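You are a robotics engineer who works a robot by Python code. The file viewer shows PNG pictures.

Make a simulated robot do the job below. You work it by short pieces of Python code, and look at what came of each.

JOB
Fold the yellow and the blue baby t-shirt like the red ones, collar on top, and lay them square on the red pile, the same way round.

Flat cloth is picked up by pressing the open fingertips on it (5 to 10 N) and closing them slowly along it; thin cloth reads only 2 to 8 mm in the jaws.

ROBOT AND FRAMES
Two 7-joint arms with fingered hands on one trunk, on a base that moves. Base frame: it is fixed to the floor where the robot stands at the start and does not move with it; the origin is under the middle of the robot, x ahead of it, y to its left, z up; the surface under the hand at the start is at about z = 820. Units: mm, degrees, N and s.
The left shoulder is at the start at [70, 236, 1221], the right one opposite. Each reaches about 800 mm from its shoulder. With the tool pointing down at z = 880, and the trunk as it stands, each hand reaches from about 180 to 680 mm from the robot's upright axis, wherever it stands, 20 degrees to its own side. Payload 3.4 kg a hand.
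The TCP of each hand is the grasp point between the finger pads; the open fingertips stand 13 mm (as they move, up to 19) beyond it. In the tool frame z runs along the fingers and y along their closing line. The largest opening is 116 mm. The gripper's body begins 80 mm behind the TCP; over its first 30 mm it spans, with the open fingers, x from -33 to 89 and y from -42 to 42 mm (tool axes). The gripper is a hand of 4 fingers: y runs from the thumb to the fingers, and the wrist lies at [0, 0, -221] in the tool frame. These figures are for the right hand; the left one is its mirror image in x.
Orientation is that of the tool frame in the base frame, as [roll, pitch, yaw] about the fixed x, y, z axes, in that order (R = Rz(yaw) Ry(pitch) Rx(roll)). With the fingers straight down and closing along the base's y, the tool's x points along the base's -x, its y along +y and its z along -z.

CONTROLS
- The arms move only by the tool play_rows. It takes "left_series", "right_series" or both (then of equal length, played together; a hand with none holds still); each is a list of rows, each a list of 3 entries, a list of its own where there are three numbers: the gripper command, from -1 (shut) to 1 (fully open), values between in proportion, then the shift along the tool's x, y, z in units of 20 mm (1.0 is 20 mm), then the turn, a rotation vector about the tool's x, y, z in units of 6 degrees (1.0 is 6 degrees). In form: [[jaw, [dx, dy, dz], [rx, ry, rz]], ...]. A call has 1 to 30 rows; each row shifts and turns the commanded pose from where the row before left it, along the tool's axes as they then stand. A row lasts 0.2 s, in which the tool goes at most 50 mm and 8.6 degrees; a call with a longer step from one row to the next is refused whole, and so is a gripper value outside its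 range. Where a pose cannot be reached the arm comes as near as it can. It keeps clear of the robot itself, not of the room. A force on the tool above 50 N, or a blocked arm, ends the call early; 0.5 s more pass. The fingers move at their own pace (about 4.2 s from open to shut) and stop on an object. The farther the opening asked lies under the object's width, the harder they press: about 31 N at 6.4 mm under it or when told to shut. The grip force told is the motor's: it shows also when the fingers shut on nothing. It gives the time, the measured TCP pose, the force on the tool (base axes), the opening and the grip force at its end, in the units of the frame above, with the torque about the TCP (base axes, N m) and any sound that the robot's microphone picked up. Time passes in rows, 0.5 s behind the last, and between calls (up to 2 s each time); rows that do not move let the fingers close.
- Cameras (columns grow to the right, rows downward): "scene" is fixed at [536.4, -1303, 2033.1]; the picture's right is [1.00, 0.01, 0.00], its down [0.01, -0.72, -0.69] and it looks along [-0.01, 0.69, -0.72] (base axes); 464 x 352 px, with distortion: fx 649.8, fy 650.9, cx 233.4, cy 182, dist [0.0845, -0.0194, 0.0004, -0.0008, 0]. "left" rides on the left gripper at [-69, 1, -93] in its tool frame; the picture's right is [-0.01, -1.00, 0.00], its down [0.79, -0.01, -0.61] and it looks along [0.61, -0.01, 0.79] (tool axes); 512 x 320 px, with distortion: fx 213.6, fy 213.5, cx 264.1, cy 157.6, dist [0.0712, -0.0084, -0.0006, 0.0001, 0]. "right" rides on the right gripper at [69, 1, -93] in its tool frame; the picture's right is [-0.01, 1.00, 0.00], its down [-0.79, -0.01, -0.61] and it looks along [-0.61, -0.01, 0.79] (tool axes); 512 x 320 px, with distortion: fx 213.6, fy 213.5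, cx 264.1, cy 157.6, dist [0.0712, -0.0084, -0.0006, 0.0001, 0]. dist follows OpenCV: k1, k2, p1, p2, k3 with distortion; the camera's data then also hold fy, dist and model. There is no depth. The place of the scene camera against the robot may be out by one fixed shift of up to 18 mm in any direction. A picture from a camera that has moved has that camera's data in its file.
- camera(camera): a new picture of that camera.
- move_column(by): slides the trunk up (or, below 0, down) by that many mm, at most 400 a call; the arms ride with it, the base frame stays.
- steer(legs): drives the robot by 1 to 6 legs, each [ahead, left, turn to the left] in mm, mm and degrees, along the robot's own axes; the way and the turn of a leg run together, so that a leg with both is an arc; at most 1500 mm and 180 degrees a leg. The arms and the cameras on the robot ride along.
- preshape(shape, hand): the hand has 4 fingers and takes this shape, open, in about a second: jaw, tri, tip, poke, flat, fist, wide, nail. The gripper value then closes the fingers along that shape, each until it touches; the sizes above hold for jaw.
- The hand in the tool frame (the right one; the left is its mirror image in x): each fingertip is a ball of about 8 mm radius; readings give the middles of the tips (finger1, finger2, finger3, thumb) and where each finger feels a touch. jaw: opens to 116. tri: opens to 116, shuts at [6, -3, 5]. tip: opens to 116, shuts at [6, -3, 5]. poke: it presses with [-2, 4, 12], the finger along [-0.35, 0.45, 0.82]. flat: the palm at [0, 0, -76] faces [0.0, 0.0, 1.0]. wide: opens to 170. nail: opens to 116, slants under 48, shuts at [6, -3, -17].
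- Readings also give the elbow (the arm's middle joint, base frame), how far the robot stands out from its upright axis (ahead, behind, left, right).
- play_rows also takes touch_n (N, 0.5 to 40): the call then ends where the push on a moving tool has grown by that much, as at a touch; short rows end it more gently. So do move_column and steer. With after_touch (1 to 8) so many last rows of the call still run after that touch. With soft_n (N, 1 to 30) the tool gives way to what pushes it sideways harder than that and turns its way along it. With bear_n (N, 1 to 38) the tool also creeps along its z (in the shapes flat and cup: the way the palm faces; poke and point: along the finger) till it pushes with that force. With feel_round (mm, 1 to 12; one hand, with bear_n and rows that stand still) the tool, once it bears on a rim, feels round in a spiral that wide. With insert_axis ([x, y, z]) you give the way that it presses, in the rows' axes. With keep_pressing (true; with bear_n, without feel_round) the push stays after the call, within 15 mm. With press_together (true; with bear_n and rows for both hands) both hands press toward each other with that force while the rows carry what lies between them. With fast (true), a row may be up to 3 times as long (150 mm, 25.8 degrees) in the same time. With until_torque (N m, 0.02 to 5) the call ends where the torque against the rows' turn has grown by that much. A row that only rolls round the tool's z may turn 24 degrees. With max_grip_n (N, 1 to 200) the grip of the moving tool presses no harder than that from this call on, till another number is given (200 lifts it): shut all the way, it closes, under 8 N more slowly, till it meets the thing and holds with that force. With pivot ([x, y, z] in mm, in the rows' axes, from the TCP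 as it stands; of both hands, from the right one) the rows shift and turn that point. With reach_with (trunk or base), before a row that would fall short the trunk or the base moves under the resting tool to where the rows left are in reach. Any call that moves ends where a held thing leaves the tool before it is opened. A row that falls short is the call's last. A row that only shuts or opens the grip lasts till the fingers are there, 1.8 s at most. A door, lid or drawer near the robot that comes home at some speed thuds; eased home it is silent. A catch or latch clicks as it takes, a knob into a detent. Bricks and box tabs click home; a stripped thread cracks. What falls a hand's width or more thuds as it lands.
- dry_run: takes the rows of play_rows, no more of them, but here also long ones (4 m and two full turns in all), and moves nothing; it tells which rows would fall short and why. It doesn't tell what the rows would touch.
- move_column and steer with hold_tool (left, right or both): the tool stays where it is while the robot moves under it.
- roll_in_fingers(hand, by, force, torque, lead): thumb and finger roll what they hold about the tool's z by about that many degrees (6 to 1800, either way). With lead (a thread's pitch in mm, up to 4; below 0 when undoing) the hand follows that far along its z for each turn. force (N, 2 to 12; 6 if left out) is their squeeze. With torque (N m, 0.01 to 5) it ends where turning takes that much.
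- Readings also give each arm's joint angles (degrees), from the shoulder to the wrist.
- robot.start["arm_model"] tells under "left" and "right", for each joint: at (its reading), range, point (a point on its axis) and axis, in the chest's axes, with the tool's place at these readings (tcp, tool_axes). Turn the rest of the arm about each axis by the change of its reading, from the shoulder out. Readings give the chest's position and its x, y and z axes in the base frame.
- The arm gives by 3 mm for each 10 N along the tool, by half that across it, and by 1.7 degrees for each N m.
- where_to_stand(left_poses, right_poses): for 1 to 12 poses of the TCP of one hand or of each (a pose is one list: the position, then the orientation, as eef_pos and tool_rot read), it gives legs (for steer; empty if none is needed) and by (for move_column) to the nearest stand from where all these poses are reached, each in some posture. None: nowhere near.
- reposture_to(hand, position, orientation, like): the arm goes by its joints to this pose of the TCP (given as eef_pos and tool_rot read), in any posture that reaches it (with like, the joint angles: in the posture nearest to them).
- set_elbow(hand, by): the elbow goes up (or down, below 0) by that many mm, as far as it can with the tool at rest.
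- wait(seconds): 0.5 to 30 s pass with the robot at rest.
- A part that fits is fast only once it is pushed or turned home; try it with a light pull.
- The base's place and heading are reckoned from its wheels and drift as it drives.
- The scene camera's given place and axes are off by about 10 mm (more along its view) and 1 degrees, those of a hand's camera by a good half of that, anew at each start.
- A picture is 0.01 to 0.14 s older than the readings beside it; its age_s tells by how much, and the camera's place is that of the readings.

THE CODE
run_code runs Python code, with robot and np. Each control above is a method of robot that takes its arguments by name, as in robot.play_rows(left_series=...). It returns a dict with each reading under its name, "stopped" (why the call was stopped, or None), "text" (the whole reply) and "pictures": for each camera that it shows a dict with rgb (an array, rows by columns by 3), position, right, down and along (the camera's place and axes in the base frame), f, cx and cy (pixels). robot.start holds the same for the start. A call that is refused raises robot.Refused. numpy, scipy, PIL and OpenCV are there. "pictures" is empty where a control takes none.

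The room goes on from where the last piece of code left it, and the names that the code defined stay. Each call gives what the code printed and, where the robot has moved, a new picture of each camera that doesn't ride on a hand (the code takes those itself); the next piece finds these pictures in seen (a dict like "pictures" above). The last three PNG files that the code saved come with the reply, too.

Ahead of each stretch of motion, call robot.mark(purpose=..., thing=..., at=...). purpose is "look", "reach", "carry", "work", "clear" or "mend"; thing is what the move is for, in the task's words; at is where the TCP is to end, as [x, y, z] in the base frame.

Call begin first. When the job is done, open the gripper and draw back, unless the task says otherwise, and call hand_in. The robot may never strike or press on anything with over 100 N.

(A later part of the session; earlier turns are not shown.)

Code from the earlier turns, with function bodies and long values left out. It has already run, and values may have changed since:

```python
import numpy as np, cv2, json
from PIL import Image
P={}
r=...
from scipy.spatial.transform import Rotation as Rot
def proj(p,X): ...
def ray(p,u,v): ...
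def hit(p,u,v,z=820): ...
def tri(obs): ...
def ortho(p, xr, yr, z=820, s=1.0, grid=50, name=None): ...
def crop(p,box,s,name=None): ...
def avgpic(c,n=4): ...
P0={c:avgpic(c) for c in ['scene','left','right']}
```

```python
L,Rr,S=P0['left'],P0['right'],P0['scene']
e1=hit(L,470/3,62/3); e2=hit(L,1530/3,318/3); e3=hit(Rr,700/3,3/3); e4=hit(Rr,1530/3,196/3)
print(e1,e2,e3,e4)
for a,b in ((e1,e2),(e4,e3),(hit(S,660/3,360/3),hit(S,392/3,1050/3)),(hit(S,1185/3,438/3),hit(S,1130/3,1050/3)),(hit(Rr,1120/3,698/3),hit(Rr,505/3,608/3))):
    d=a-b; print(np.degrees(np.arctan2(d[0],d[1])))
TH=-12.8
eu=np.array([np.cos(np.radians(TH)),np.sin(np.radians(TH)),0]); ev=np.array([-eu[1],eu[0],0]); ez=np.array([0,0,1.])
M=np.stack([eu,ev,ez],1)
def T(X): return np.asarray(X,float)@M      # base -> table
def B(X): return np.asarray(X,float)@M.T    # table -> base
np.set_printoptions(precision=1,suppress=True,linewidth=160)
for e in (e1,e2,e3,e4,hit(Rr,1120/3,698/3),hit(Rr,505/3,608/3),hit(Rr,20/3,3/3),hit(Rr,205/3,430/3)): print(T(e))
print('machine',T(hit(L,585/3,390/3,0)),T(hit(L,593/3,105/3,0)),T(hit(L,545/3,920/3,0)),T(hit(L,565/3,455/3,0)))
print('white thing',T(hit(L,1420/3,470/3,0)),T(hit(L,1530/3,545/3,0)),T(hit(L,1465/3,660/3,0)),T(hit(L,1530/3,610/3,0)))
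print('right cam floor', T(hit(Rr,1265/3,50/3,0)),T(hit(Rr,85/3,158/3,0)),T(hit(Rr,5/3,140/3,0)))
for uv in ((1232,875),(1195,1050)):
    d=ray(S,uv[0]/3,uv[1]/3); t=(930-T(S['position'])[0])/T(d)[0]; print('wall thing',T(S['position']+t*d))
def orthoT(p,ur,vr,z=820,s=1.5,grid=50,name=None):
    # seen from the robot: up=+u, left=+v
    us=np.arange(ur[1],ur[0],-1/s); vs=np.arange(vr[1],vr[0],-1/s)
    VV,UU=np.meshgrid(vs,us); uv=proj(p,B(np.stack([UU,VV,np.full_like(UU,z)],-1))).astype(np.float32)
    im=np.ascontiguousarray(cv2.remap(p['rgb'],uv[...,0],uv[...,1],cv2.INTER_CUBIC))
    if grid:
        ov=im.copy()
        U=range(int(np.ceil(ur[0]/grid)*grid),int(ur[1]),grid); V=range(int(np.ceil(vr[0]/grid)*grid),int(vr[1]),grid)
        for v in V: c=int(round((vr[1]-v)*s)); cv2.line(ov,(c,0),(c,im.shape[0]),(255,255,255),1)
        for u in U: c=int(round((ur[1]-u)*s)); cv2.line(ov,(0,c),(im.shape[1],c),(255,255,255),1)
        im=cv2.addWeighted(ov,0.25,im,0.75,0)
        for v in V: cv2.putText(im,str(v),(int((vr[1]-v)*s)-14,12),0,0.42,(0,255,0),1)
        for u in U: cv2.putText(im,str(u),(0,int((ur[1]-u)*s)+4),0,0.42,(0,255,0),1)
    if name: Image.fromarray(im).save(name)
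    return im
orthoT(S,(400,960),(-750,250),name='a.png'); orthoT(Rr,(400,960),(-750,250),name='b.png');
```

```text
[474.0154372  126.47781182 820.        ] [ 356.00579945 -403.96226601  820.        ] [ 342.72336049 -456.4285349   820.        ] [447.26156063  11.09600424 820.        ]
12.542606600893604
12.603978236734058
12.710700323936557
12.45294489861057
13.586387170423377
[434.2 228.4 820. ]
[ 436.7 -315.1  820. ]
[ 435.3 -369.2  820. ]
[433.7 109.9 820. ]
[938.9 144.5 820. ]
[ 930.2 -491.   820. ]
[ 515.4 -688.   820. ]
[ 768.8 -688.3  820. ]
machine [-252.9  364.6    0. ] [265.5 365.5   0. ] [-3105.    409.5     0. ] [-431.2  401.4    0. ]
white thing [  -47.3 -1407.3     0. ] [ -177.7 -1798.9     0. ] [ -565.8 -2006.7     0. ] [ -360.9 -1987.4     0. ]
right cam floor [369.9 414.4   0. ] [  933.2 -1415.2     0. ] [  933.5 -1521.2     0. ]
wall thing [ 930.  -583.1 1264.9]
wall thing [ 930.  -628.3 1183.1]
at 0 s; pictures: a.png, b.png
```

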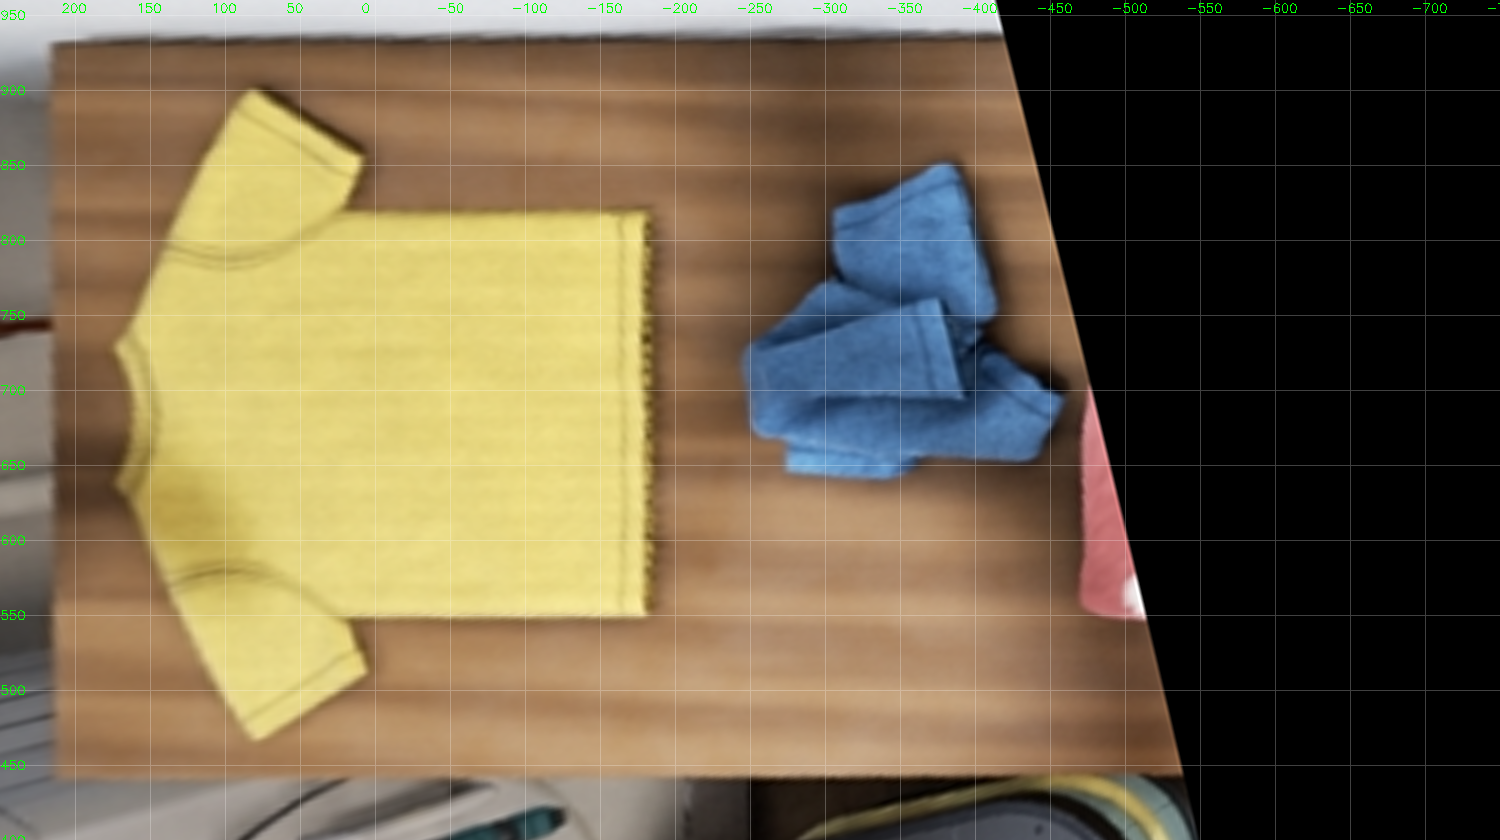

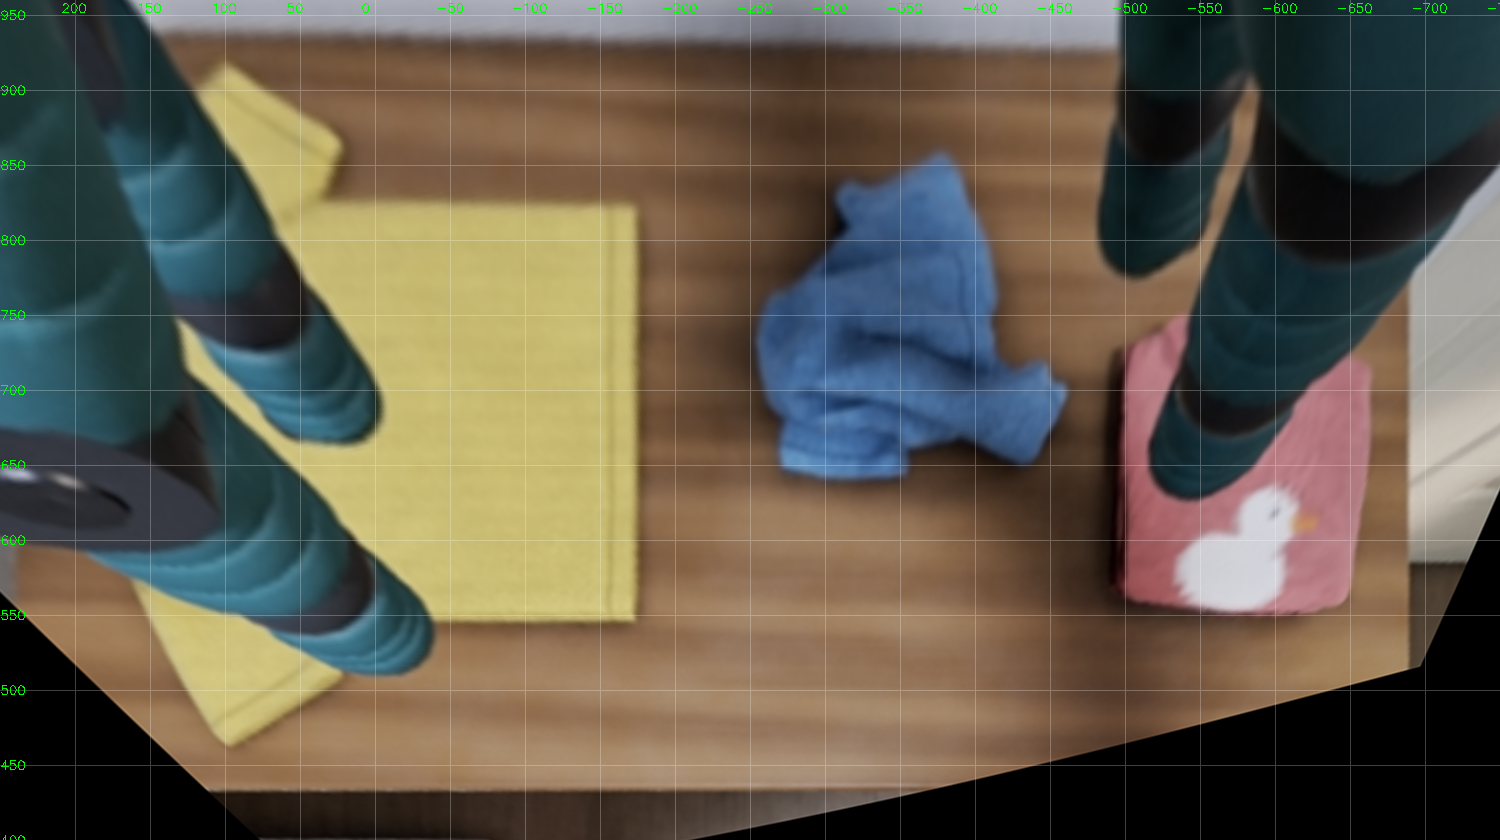

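```python
TH=-12.65
eu=np.array([np.cos(np.radians(TH)),np.sin(np.radians(TH)),0]); ev=np.array([-eu[1],eu[0],0]); M=np.stack([eu,ev,ez],1)
ST={'r':robot.start}
def Rof(rpy): return Rot.from_euler('xyz',rpy,degrees=True).as_matrix()
def pose(h):
    r=ST['r']; return np.array(r[h+'_eef_pos'],float),Rof(r[h+'_tool_rot'])
def show(r=None,joints=False):
    r=r or ST['r']
    print('t',r['time_s'],'stopped',r['stopped'])
    for h in ('left','right'):
        Rt=M.T@Rof(r[h+'_tool_rot'])
        print(h,'uvz',T(r[h+'_eef_pos']),'rpy',Rot.from_matrix(Rt).as_euler('xyz',degrees=True),'F',T(r[h+'_force']),'w',r[h+'_width'],'g',r[h+'_grasp_force'],'elbow',T(r[h+'_elbow']), r[h+'_joint angles'] if joints else '')
def drive_to(u,v,head=TH,**kw):
    x,y,h=ST['r']['robot x, y, heading']; d=B([u,v,0])[:2]-[x,y]; dt=head-h
    a=np.radians(h+dt/2); c,s=np.cos(a),np.sin(a)
    leg=[float(c*d[0]+s*d[1]),float(-s*d[0]+c*d[1]),float(dt)]
    r=robot.steer(legs=[leg],**kw); ST['r']=r
    x,y,h=r['robot x, y, heading']; print('leg',leg,'now',T([x,y,0]),h); return r
robot.mark(purpose='reach',thing='yellow t-shirt',at=[float(a) for a in B([615,-65,1067])])
r=drive_to(172,-55); print(r['text']); show(joints=True)
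P1={c:avgpic(c) for c in ['scene','left','right']}
crop(P1['right'],(0,0,512,320),3,'a.png'); crop(P1['left'],(0,0,512,320),3,'b.png'); orthoT(P1['right'],(450,900),(-750,-200),s=2.4,name='c.png');
```

```text
leg [164.05919320571903, -71.92514686558731, -12.450000000000001] now [171.3 -53.1   0. ] -11.8
time_s: 1.8
left_eef_pos: [580.5, -194.6, 1068.2]
left_tool_rot: [179.9, 0.1, 167.8]
left_force: [0.6, -0.5, 0.2]
left_ft_torque: [0.08, 0.07, 0.0]
left_width: 115.9
left_grasp_force: 0.0
left_shape: jaw
left_fingertips: [[-19.3, 66.7, 4.9], [19.1, 65.9, 4.7], [19.2, -65.6, 5.0], [-19.1, -66.3, 4.8]]
left_joint angles: [92.3, 13.4, -80.7, 90.4, -87.8, 99.9, -12.8]
left_elbow: [548.0, 103.0, 1236.9]
right_eef_pos: [456.0, -573.1, 1138.7]
right_tool_rot: [-180.0, 0.1, 167.9]
right_force: [0.6, -0.9, 0.2]
right_ft_torque: [0.14, 0.08, 0.01]
right_width: 115.9
right_grasp_force: 0.1
right_shape: jaw
right_fingertips: [[19.3, 65.9, 5.0], [-18.5, 65.7, 5.8], [-18.3, -66.0, 5.6], [19.2, -65.5, 5.1]]
right_joint angles: [153.4, 80.5, -133.8, 106.5, -75.9, 105.6, 114.2]
right_elbow: [166.0, -607.0, 1271.0]
trunk travel left (down, up): [-728.0, 212.0]
robot x, y, heading: [155.5, -89.3, -11.8]
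stands out: [530.0, 260.0, 330.0, 570.0]
chest position: [156.6, -91.0, 1220.9]
chest axes: [[0.9778, -0.2093, -0.0002], [0.2093, 0.9778, -0.0002], [0.0003, 0.0001, 1.0]]
t 1.8 stopped None
left uvz [ 609.   -62.7 1068.2] rpy [ 179.9    0.1 -179.6] F [ 0.7 -0.4  0.2] w 115.9 g 0.0 elbow [ 512.1  220.5 1236.9] [92.3, 13.4, -80.7, 90.4, -87.8, 99.9, -12.8]
right uvz [ 570.4 -459.3 1138.7] rpy [-180.     0.1 -179.4] F [ 0.8 -0.7  0.2] w 115.9 g 0.1 elbow [ 294.9 -555.9 1271. ] [153.4, 80.5, -133.8, 106.5, -75.9, 105.6, 114.2]
at 2 s; pictures: scene, a.png, b.png, c.png
```

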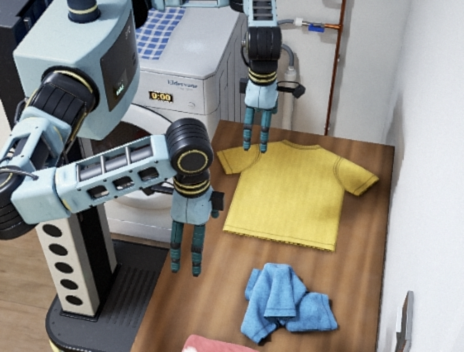

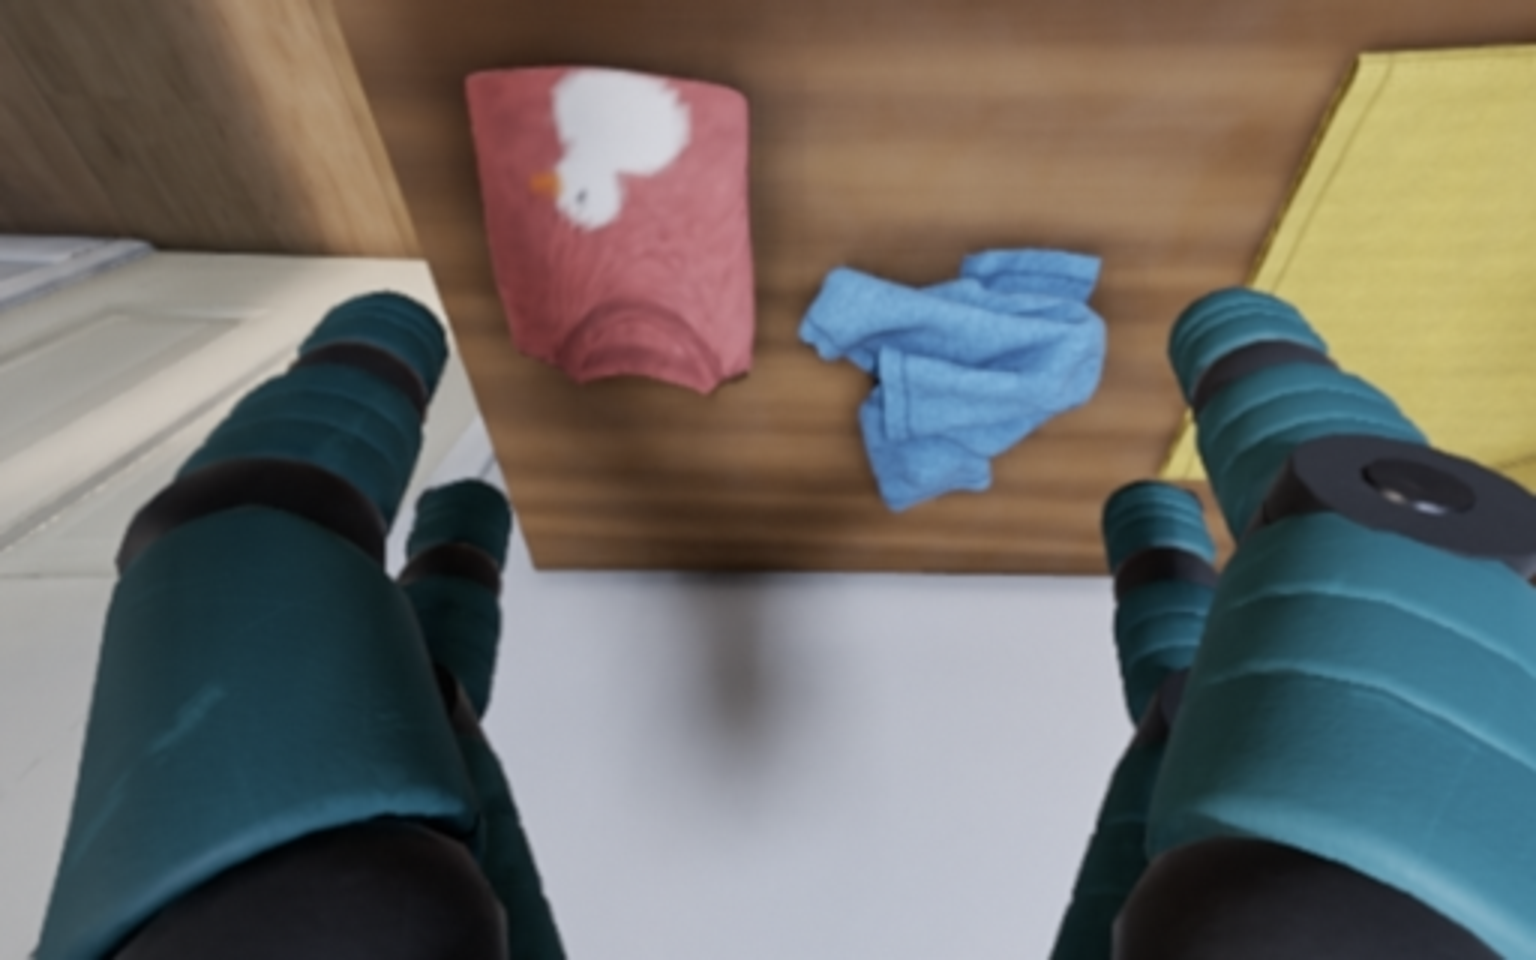

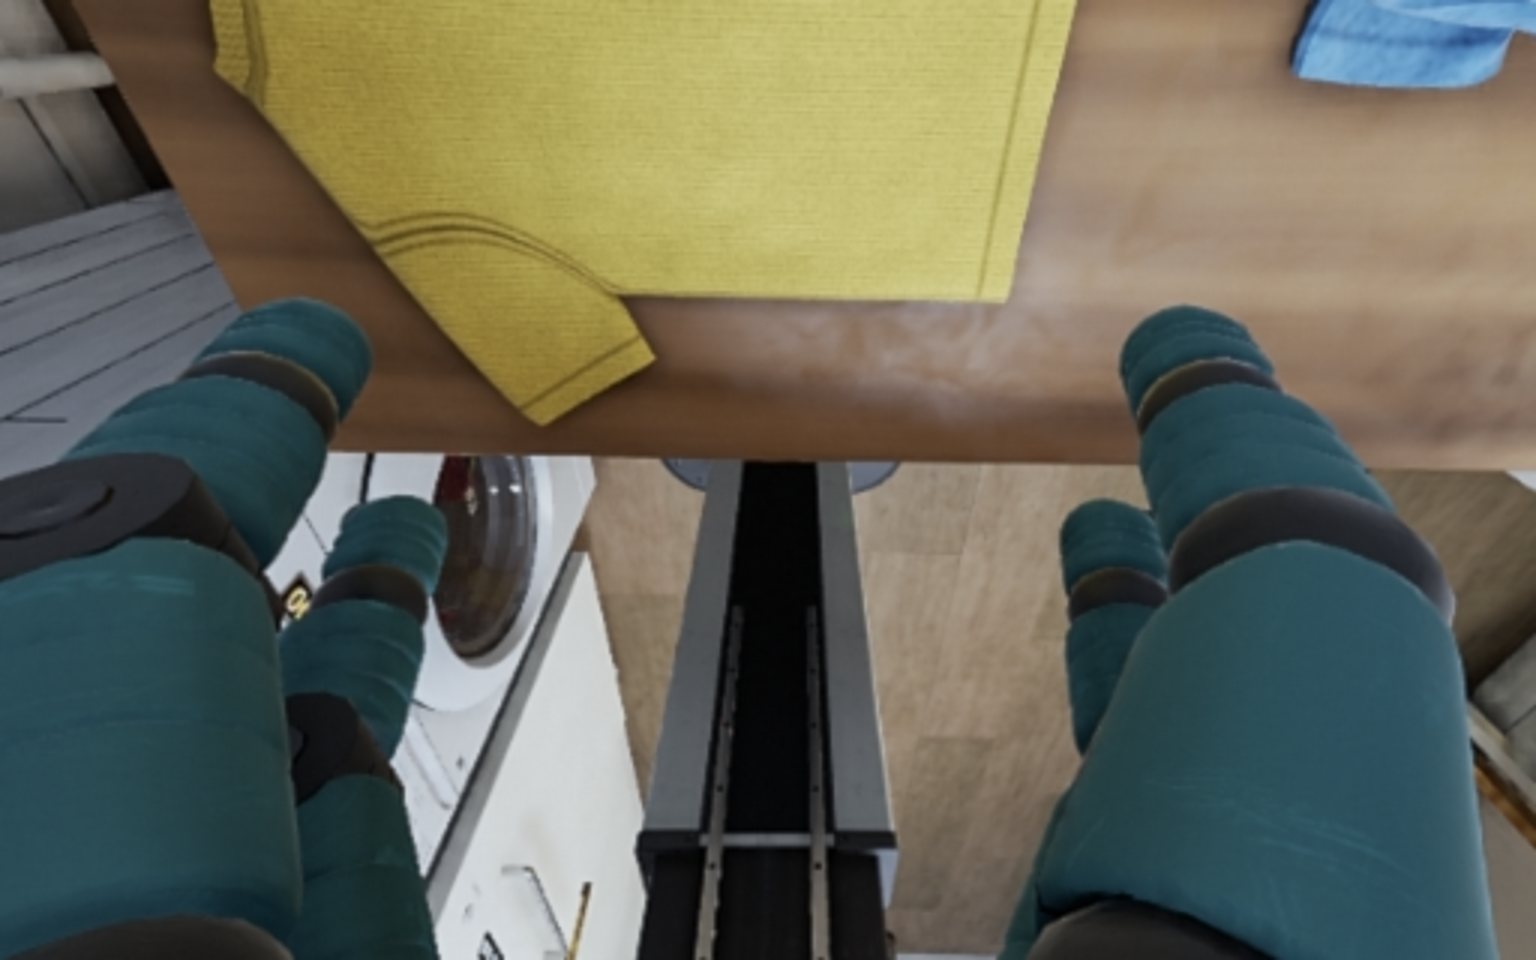

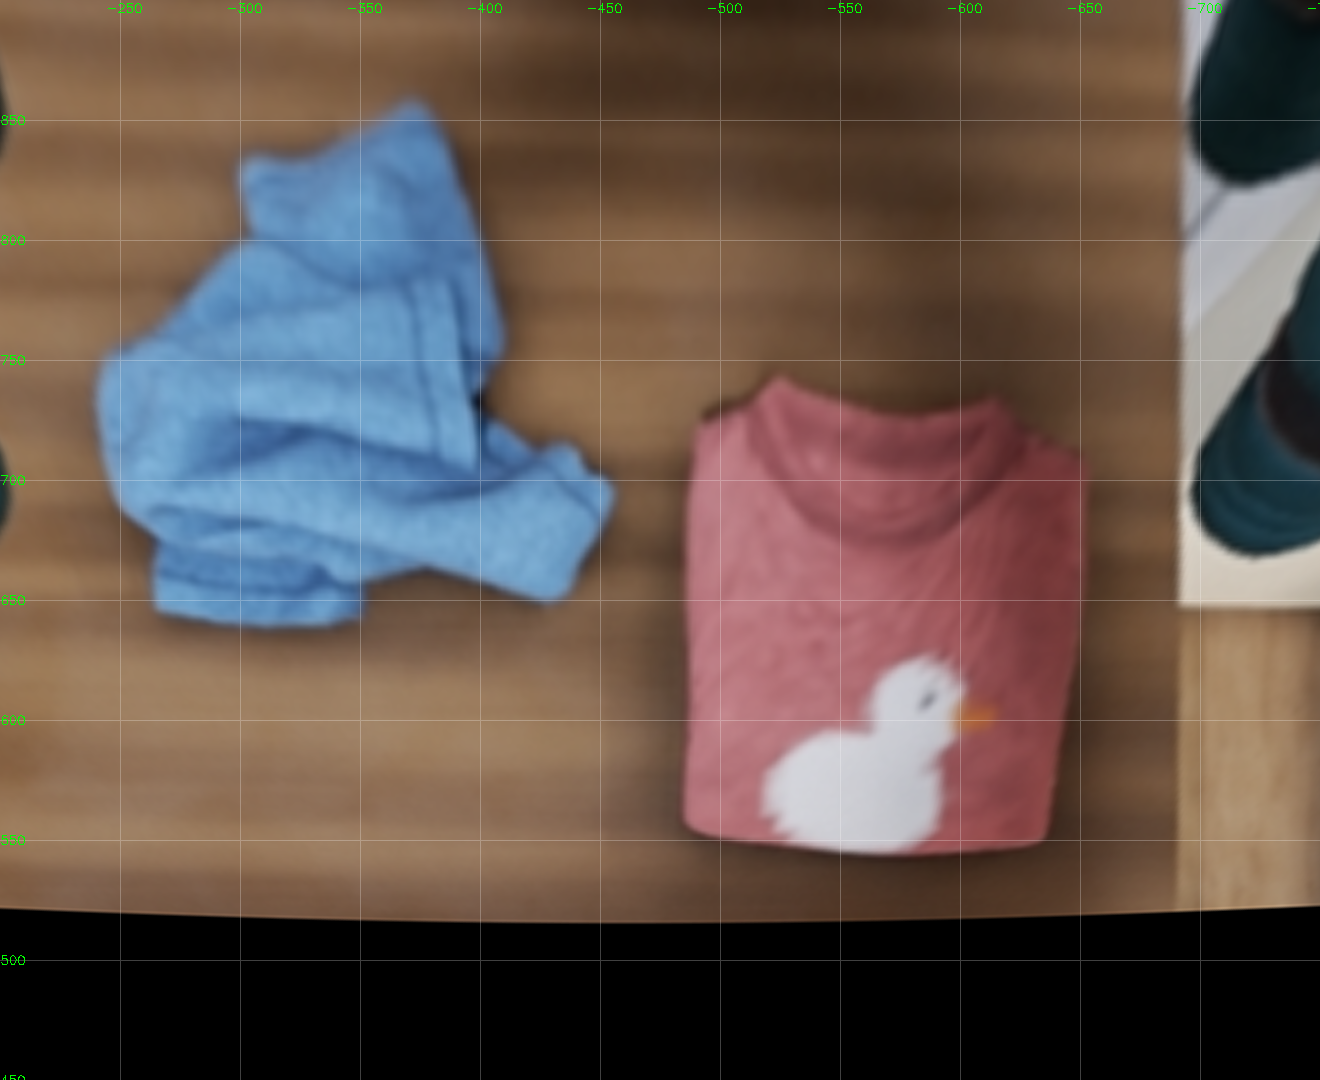

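```python
def px(u,v,s=3,o=(0,0)): return (o[0]+(u+.5)/s-.5,o[1]+(v+.5)/s-.5)
R0,R1,L1=P0['right'],P1['right'],P1['left']
def tt(name,*obs):
    X,e=tri([(p,*q) for p,q in obs]); print(name,T(X),np.round(e,1)); return T(X)
tt('eye',(R0,px(345,365,6,(40,25))),(R1,px(581,196)))
tt('beak',(R0,px(228,322,6,(40,25))),(R1,px(530,184)))
tt('corner nr',(R0,px(88,108,6,(40,25))),(R1,px(467,75)))
tt('corner nl',(R0,px(678,268,6,(40,25))),(R1,px(745,95)))
tt('collar l',(R0,px(622,745,6,(40,25))),(R1,px(708,393)))
tt('sh l',(R0,px(722,705,6,(40,25))),(R1,px(750,370)))
tt('sh r',(R0,px(203,590,6,(40,25))),(R1,px(515,347)))
tt('blue cuff',(R0,px(1360,652,6,(40,25))),(R1,px(1101,258)),(L1,px(1293,74)))
tt('hem n',(R0,px(979,295)),(R1,px(1360,53)),(L1,px(1007,302)))
tt('hem n',(R1,px(1360,53)),(L1,px(1007,302)))
tt('sleeve',(P0['left'],px(803,87)),(L1,px(542,427)))
for n,q in dict(A=(542,427),Bc=(656,358),pit=(620,294),hem=(1007,302),S=(375,245),N=(214,70),e1=(340,452),e2=(1500,470),e3=(240,305),e4=(90,20)).items(): print(n,T(hit(L1,*px(*q),822)))
orthoT(L1,(420,720),(-300,250),z=822,s=2.5,name='a.png'); orthoT(R1,(500,780),(-700,-420),z=848,s=3.5,name='b.png');
```

```text
eye [ 597.7 -575.1  857.5] [0.6 0.6]
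beak [ 591.8 -600.5  858.8] [0.8 0.8]
corner nr [ 544.8 -619.1  854.6] [0.6 0.6]
corner nl [ 550.  -483.9  856.7] [1.1 1.1]
collar l [ 716.2 -516.6  862. ] [1.9 1.9]
sh l [ 707.8 -490.2  843.3] [3.3 3.3]
sh r [ 689.8 -639.1  850.3] [2. 2.]
blue cuff [ 642.1 -272.   832. ] [1.7 1.7 0.9]
hem n [ 543.3 -176.8  831.3] [1.5 1.7 0.9]
hem n [ 543.9 -176.1  832.5] [0.9 0.9]
sleeve [463.1  85.5 835.7] [0.4 0.4]
A [454.4  92.1 822. ]
Bc [503.8  15.9 822. ]
pit [541.6  30.8 822. ]
hem [ 540.4 -180.1  822. ]
S [563.1 150.2 822. ]
N [634.5 187.7 822. ]
e1 [432.5 220.6 822. ]
e2 [ 431.  -502.6  822. ]
e3 [528.3 231.7 822. ]
e4 [649.  226.8 822. ]
at 2 s; pictures: a.png, b.png
```

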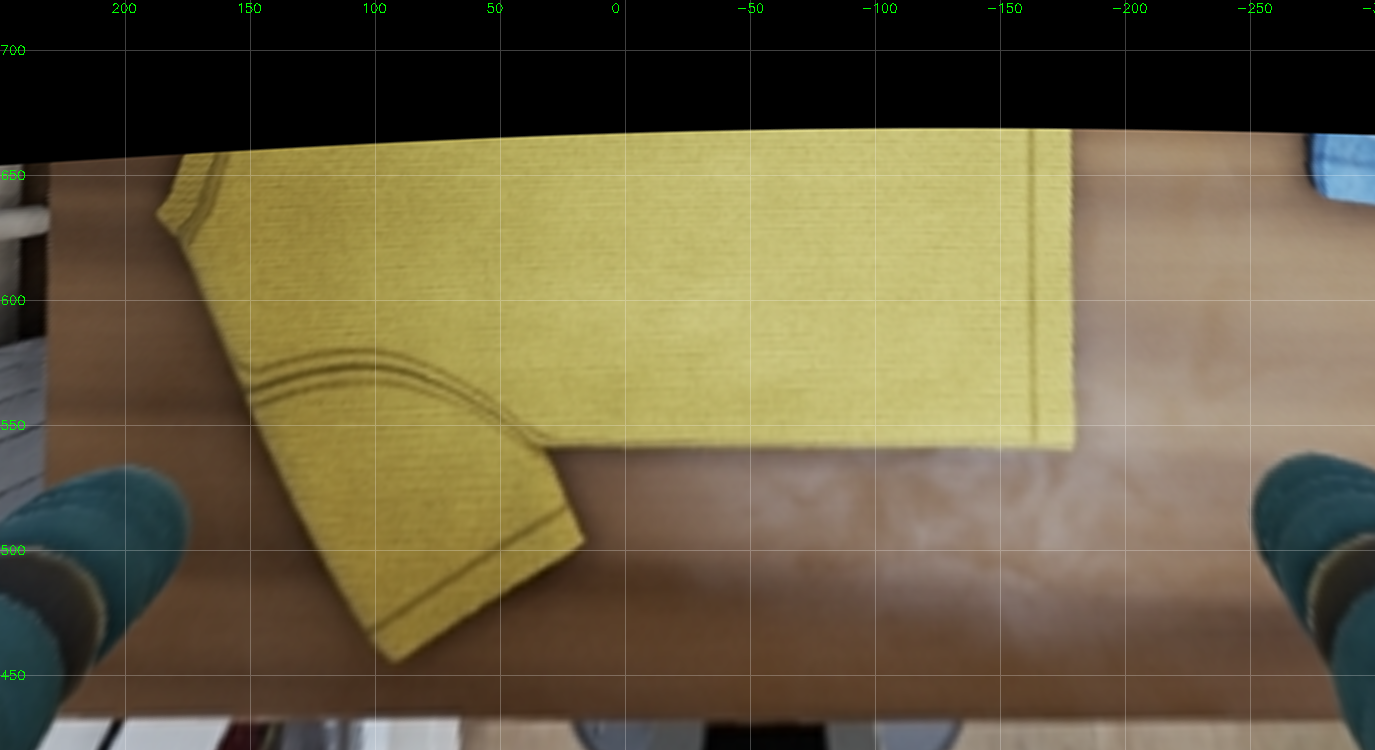

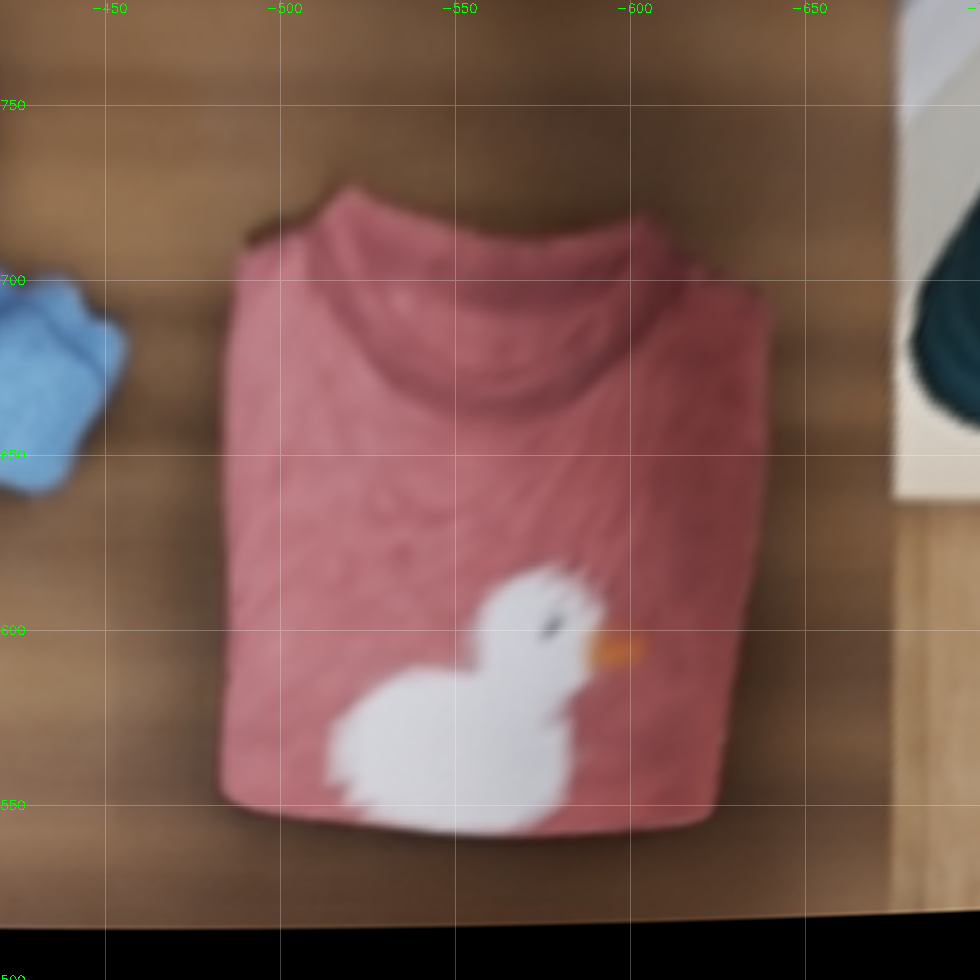

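```python
from scipy.interpolate import PchipInterpolator, CubicSpline
from scipy.spatial.transform import Slerp, RotationSpline
def ori(psi,lu=0,lv=0):
    # tool down, tool x at psi from +u; wrist leaning toward +u by lu, +v by lv (deg). Base-frame matrix
    R=Rot.from_euler('z',psi,degrees=True).as_matrix()@np.diag([1,-1,-1.])
    return M@Rot.from_rotvec(np.radians([-lv,lu,0])).as_matrix()@R
def jv(w): return float(np.clip(w/58-1,-1,1))
JAW={'left':116.,'right':116.}
def rows_from(h,poses,start=None):
    p,R=start or pose(h); rows=[]
    for q,Q,w in poses:
        d=R.T@(q-p); rv=np.degrees(Rot.from_matrix(R.T@Q).as_rotvec())
        rows.append([jv(w),[float(a) for a in d/20],[float(a) for a in rv/6]]); p,R=q,Q
    return rows
def path(h,wps,n,ts=None,ease=True,start=None,w0=None):
    # wps: list of (uvz, R or None, opening or None); smooth through them in n rows
    p0,R0=start or pose(h); Ps=[p0];Rs=[R0];Ws=[JAW[h] if w0 is None else w0]
    for q,Q,w in wps:
        Ps.append(B(q)); Rs.append(Rs[-1] if Q is None else Q); Ws.append(Ws[-1] if w is None else w)
    if ts is None:
        d=[max(np.linalg.norm(Ps[i+1]-Ps[i]),3*np.degrees(Rot.from_matrix(Rs[i].T@Rs[i+1]).magnitude()),1e-3) for i in range(len(wps))]
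        ts=np.cumsum(d)/np.sum(d)
    ts=np.r_[0,ts]; s=np.arange(1,n+1)/n
    if ease: s=0.45*s+0.55*(0.5-0.5*np.cos(np.pi*s))
    s=np.clip(s,0,ts[-1])
    Pt=B(PchipInterpolator(ts,T(np.array(Ps)))(s)); Rt=Slerp(ts,Rot.from_matrix(Rs))(s).as_matrix(); Wt=np.interp(s,ts,Ws)
    return [(Pt[i],Rt[i],Wt[i]) for i in range(n)]
def series(left,right):
    a={}
    if left is not None: a['left_series']=rows_from('left',left)
    if right is not None: a['right_series']=rows_from('right',right)
    return a
def dry(left=None,right=None):
    a=series(left,right)
    for k,v in a.items(): print(k,len(v),'max step',max(np.linalg.norm(x[1]) for x in v)*20,max(np.linalg.norm(x[2]) for x in v)*6)
    r=robot.dry_run(**a); print(r['text']); return r
def play(left=None,right=None,quiet=False,**kw):
    r=robot.play_rows(**series(left,right),**kw); ST['r']=r
    if left is not None: JAW['left']=left[-1][2]
    if right is not None: JAW['right']=right[-1][2]
    if not quiet: show()
    ex=[l for l in r['text'].split('\n') if not any(l.startswith(k) for k in ('left_','right_','time_s','trunk travel','robot x','stands','chest'))]
    if ex: print('\n'.join(ex))
    return r
def mark(purpose,thing,uvz): robot.mark(purpose=purpose,thing=thing,at=[float(round(a,1)) for a in B(uvz)])
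def P_(uvz,R,w=0): return (B(uvz),R,w)
O=ori(270)
lp=path('left',[([505,68,900],O,36)],12); rp=path('right',[([572,-147,900],O,36)],12)
dry(lp+[P_([505,68,838],O),P_([420,68,850],O),P_([520,68,950],ori(270,15)),P_([630,68,850],ori(270,35))],rp+[P_([572,-147,838],O),P_([490,-147,850],O),P_([520,-147,890],ori(270,15)),P_([570,-147,850],ori(270,35))])
for u in (740,760,780,800):
    print(u); dry(lp+[P_([u,68,838],O)],rp+[P_([u-65,-147,838],O)])
```

```text
left_series 16 max step 148.66068747318505 20.0
right_series 16 max step 82.87339742040261 20.0
every row is in reach
left fingertips at the last pose, as now bent (base frame): [[579.0, -42.0, 883.0], [571.0, -79.0, 883.0], [676.0, -102.0, 807.0], [685.0, -65.0, 807.0]]
right fingertips at the last pose, as now bent (base frame): [[466.0, -275.0, 883.0], [474.0, -238.0, 883.0], [579.0, -262.0, 807.0], [571.0, -299.0, 807.0]]
740
left_series 13 max step 243.0411487793786 9.731867584234822
right_series 13 max step 120.22063050907705 9.721004773304562
every row is in reach
left fingertips at the last pose, as now bent (base frame): [[678.0, -64.0, 832.0], [669.0, -101.0, 832.0], [798.0, -130.0, 832.0], [807.0, -92.0, 832.0]]
right fingertips at the last pose, as now bent (base frame): [[559.0, -296.0, 832.0], [567.0, -259.0, 832.0], [696.0, -288.0, 832.0], [688.0, -325.0, 832.0]]
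760
left_series 13 max step 262.4290380274257 9.731867584234822
right_series 13 max step 137.7425134081705 9.721004773304562
every row is in reach
left fingertips at the last pose, as now bent (base frame): [[697.0, -68.0, 832.0], [689.0, -105.0, 832.0], [818.0, -134.0, 832.0], [826.0, -97.0, 832.0]]
right fingertips at the last pose, as now bent (base frame): [[579.0, -301.0, 832.0], [587.0, -264.0, 832.0], [716.0, -293.0, 832.0], [707.0, -330.0, 832.0]]
780
left_series 13 max step 281.9024654024864 9.731867584234822
right_series 13 max step 155.86211855354733 9.721004773304562
every row is in reach
left fingertips at the last pose, as now bent (base frame): [[717.0, -72.0, 832.0], [709.0, -109.0, 832.0], [837.0, -138.0, 832.0], [846.0, -101.0, 832.0]]
right fingertips at the last pose, as now bent (base frame): [[598.0, -305.0, 832.0], [606.0, -268.0, 832.0], [735.0, -297.0, 832.0], [727.0, -334.0, 832.0]]
800
left_series 13 max step 301.44485399488923 9.731867584234822
right_series 13 max step 174.39323381370062 9.721004773304562
left hand would fall short: row 13 (row 13: the arm is stretched; short by 17.0 mm and 0.0 degrees; the last pose is in reach with the trunk moved by -100.0 mm; with reach_with the robot looks for a place from which the rows are in reach)
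left fingertips at the last pose, as now bent (base frame): [[736.0, -77.0, 832.0], [728.0, -114.0, 832.0], [857.0, -143.0, 832.0], [865.0, -106.0, 832.0]]
right fingertips at the last pose, as now bent (base frame): [[618.0, -310.0, 832.0], [626.0, -273.0, 832.0], [755.0, -302.0, 832.0], [746.0, -339.0, 832.0]]
at 2 s; pictures: scene
```

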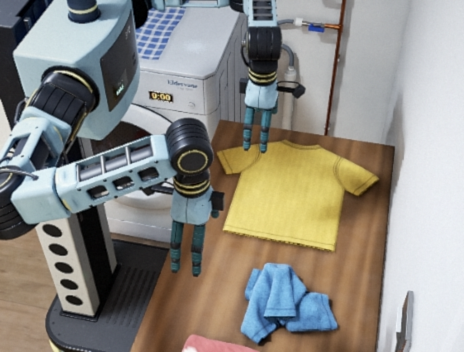

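```python
mark('reach','yellow t-shirt, near sleeve and hem corner',[500,72,885])
lp=path('left',[([500,72,885],O,34)],16); rp=path('right',[([575,-240,1000],ori(240),None),([566,-147,885],O,34)],16)
rp=[(p,R,116-(116-34)*(i+1)/16) for i,(p,R,w) in enumerate(rp)]
r=play(lp,rp); show(joints=True); print(r['left_fingertips'],r['right_fingertips'])
def snap(n=2,cams=('left','right','scene')): return {c:avgpic(c,n) for c in cams}
def tips(h,r=None):
    r=r or ST['r']; return np.array(r[h+'_eef_pos'])+np.array(r[h+'_fingertips'])@Rof(r[h+'_tool_rot']).T
def both(Q,name,s=2):
    a=[np.array(crop(Q[c],(0,0,512,320),s)) for c in ('left','right')]
    Image.fromarray(np.vstack(a)).save(name)
P2=snap(); both(P2,'a.png')
a=orthoT(P2['left'],(420,700),(-220,200),z=830,s=2.2); b=orthoT(P2['right'],(420,700),(-220,200),z=830,s=2.2); Image.fromarray(np.vstack([a,b])).save('b.png')
```

```text
t 6.3 stopped None
left uvz [501.8  71.4 884.4] rpy [179.9   0.  -90.2] F [ 0.2 -0.4  0.4] w 33.6 g 0.1 elbow [ 431.5  365.4 1148. ] 
right uvz [ 567.5 -148.2  884.3] rpy [179.6   0.2 -90.3] F [ 0.5 -0.4  0. ] w 34.4 g 0.1 elbow [ 493.2 -402.8 1259. ] 
left joints allow a turn about the tool's z of: [260.0, -90.0]
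right joints allow a turn about the tool's z of: [90.0, -250.0]
t 6.3 stopped None
left uvz [501.8  71.4 884.4] rpy [179.9   0.  -90.2] F [ 0.2 -0.4  0.4] w 33.6 g 0.1 elbow [ 431.5  365.4 1148. ] [69.7, 47.4, -93.5, 128.4, -112.4, 84.3, 81.9]
right uvz [ 567.5 -148.2  884.3] rpy [179.6   0.2 -90.3] F [ 0.5 -0.4  0. ] w 34.4 g 0.1 elbow [ 493.2 -402.8 1259. ] [102.4, 29.8, -124.4, 112.5, -90.0, 59.9, 80.2]
[[-18.8, 24.8, 4.9], [19.3, 24.9, 5.4], [18.7, -24.9, 5.3], [-19.4, -24.8, 5.0]] [[17.7, 25.2, 4.1], [-18.9, 25.3, 4.6], [-19.1, -25.5, 4.8], [18.8, -25.2, 4.4]]
at 6 s; pictures: scene, a.png, b.png
```

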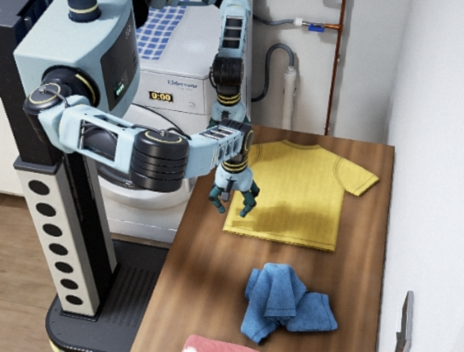

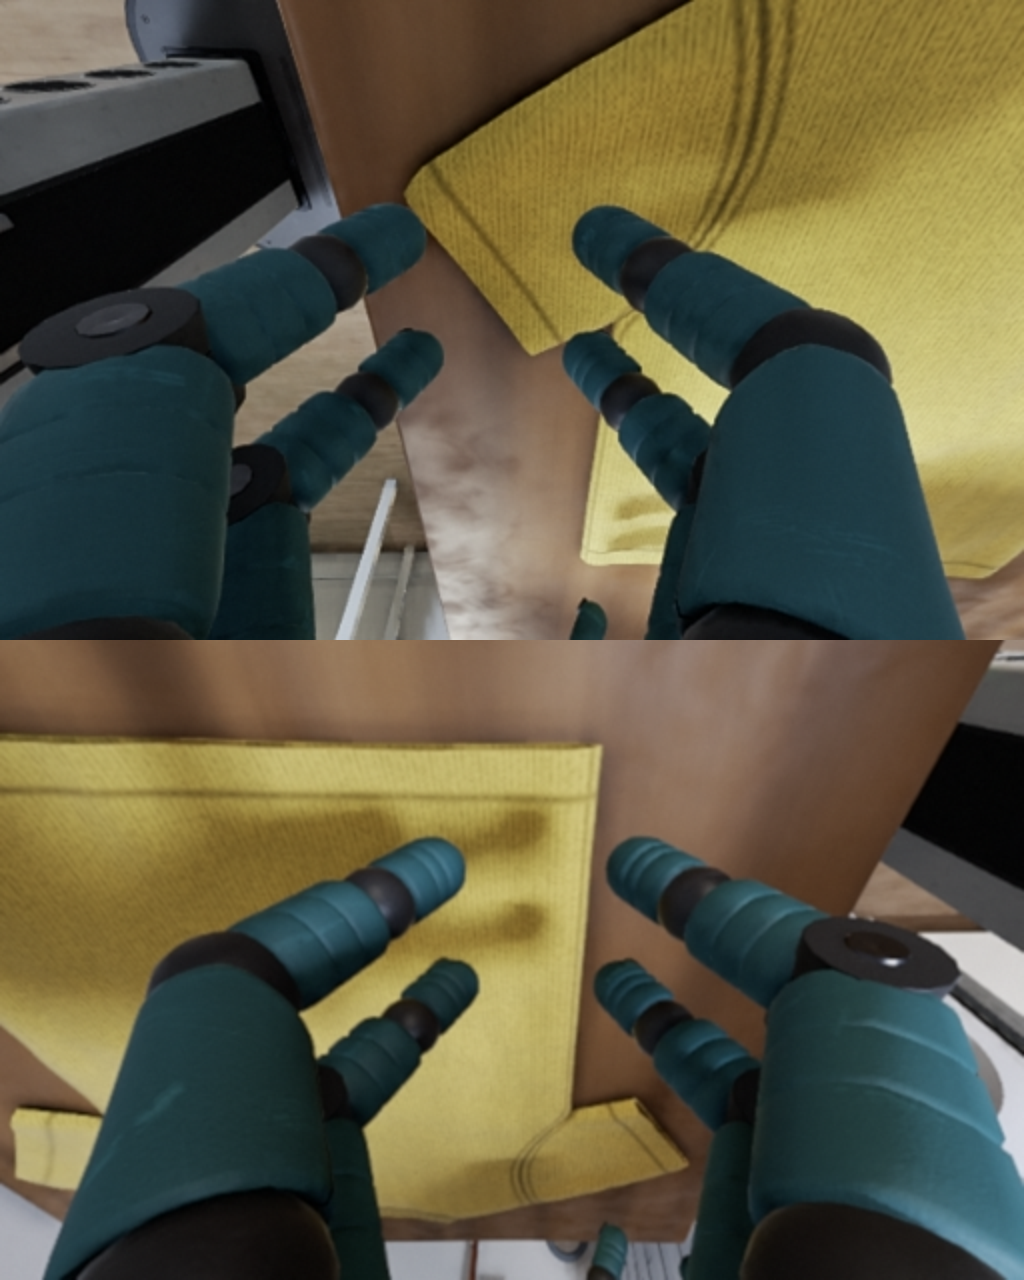

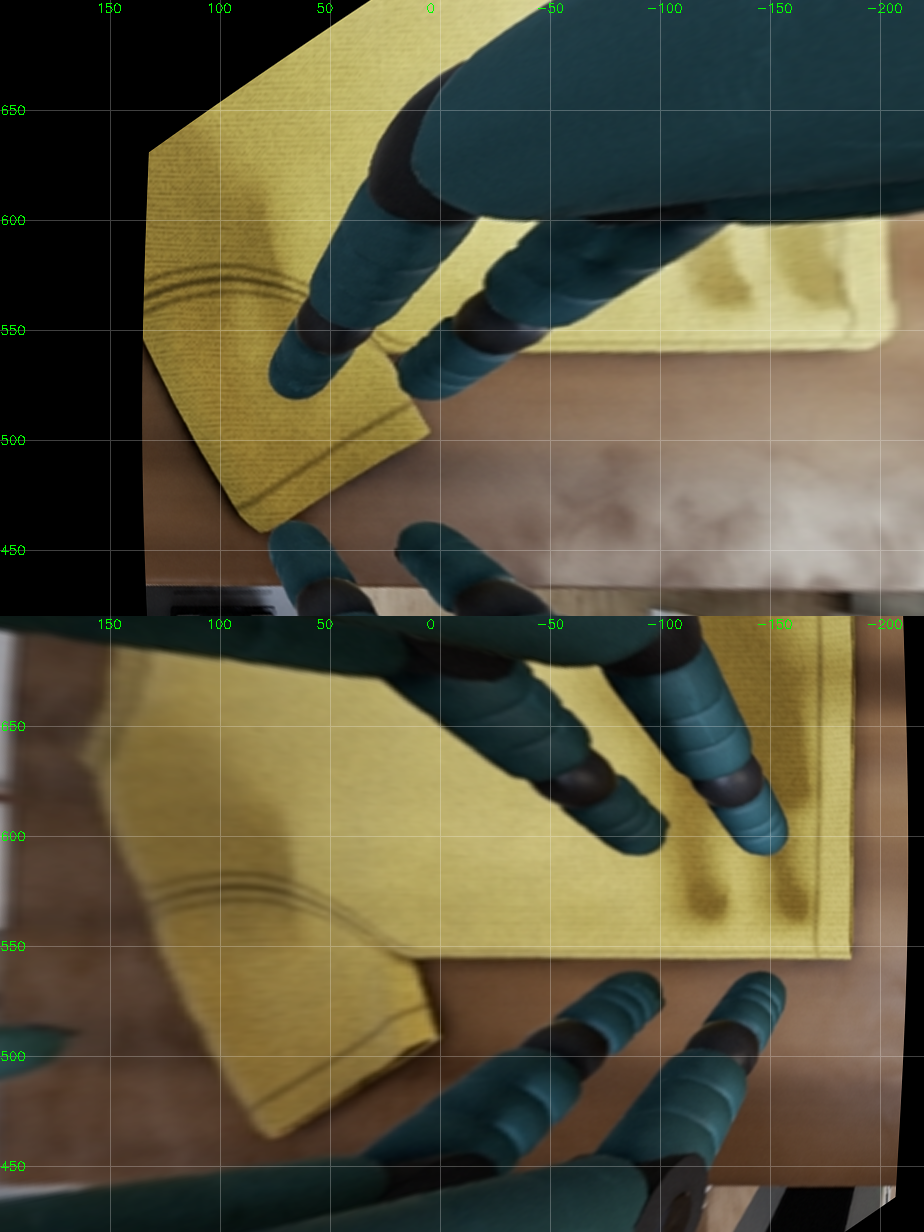

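```python
from scipy.optimize import least_squares
for h in ('left','right'): print(h,(proj(P2[h],tips(h))+.5)*2-.5)
obs=[]
def add(p,cam,stand,s,o,d,sig=0.6):
    for k,q in d.items(): obs.append((p,cam,stand,k,np.array(px(*q,s,o)),sig))
add(P0['left'],'left',0,3,(0,0),dict(A=(803,87),FL=(470,62)))
add(P0['right'],'right',0,3,(0,0),dict(A=(1468,244),hemN=(979,295),hemF=(863,579),fB=(1043,640),fA=(1090,681),cuff=(800,401),eye=(292,257)))
add(P0['scene'],'scene',0,7,(200,110),dict(A=(116,300),Bc=(185,450),pit=(288,440),hemN=(160,838),hemF=(942,990),fB=(1112,603),fA=(1255,480),N1=(595,206),FL=(138,68)))
add(P1['left'],'left',1,3,(0,0),dict(A=(542,427),Bc=(656,358),pit=(620,294),hemN=(1007,302),N1=(214,70),cuff=(1293,74)))
add(P1['right'],'right',1,3,(0,0),dict(hemN=(1360,53),hemF=(1161,478),cuff=(1101,258),eye=(581,196)))
add(P2['left'],'left',1,2,(0,0),dict(A=(404,193),Bc=(533,356),hemN=(582,562)),0.9)
add(P2['right'],'right',1,2,(0,0),dict(hemN=(602,105),pit=(571,471),Bc=(638,459),A=(689,524),N1=(447,583),fB=(14,468),fA=(17,538),FL=(688,600)),0.9)
tipobs=[(P2['left'],'left',tips('left')[i],np.array(px(*q,2))) for i,q in enumerate([(393,234),(417,355),(589,358),(603,237)])]+[(P2['right'],'right',tips('right')[i],np.array(px(*q,2))) for i,q in enumerate([(638,228),(620,345),(453,345),(435,229)])]
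names=sorted(set(o[3] for o in obs))
def corr(p,c):
    Rc=np.stack([p['right'],p['down'],p['along']],1); q=dict(p)
    q['position']=p['position']+Rc@c[:3]; Rn=Rc@Rot.from_rotvec(np.radians(c[3:])).as_matrix()
    q['right'],q['down'],q['along']=Rn[:,0],Rn[:,1],Rn[:,2]; return q
X0=np.array([tri([(o[0],*o[4]) for o in obs if o[3]==n])[0] for n in names])
def unpack(x): return dict(left=x[:6],right=x[6:12],scene=x[12:18]),x[18:21],x[21:].reshape(-1,3)
def res(x):
    C,dr,X=unpack(x); out=[]
    for p,cam,stand,k,uv,sig in obs:
        Y=X[names.index(k)]
        if stand==0 and cam!='scene': Y=Rot.from_euler('z',dr[2],degrees=True).apply(Y)+[dr[0],dr[1],0]
        out+=list((proj(corr(p,C[cam]),Y)-uv)/sig)
    for p,cam,Y,uv in tipobs: out+=list((proj(corr(p,C[cam]),Y)-uv)/1.5)
    for c in ('left','right'): out+=list(C[c][:3]/3)+list(C[c][3:]/0.5)
    out+=list(C['scene'][:3]/14)+list(C['scene'][3:]/0.8)+[dr[0]/3,dr[1]/3,dr[2]/0.4]
    zs=[X[names.index(k)][2] for k in ('A','Bc','pit','hemN','hemF','fB','fA','N1')]
    out+=list((np.array(zs)-np.mean(zs))/1.5)
    return np.array(out)
s=least_squares(res,np.r_[np.zeros(21),X0.ravel()],loss='soft_l1'); CAL,dr,X=unpack(s.x)
print(CAL,dr,np.sqrt(np.mean(s.fun**2)))
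for n,x in zip(names,X): print(n,T(x))
```

```text
left [[428.2 237.1]
 [445.1 349.2]
 [607.8 349.1]
 [626.2 236.4]]
right [[629.2 242. ]
 [613.  348.8]
 [447.5 350. ]
 [429.6 239.2]]
{'left': array([6.5, 1.1, 6.4, 1.1, 0. , 0.2]), 'right': array([-0.5,  2.4,  4. ,  0.2, -0.7, -0.4]), 'scene': array([-4.6, -5.1, -7.6,  0. ,  0.1,  0.4])} [ 0.3 -1.6 -0. ] 0.6331483512390622
A [465.2  80.1 825.5]
Bc [511.1   5.9 826.7]
FL [438.8 220.7 819.4]
N1 [638.3 172.7 826.6]
cuff [ 644.7 -277.6  829.8]
eye [ 601.1 -580.6  857.3]
fA [902.5  75.6 828.3]
fB [856.7   4.1 826.7]
hemF [ 817.1 -182.6  825.7]
hemN [ 546.9 -182.7  828.2]
pit [547.6  20.6 825.6]
at 6 s; pictures: none, as the robot has not moved
```

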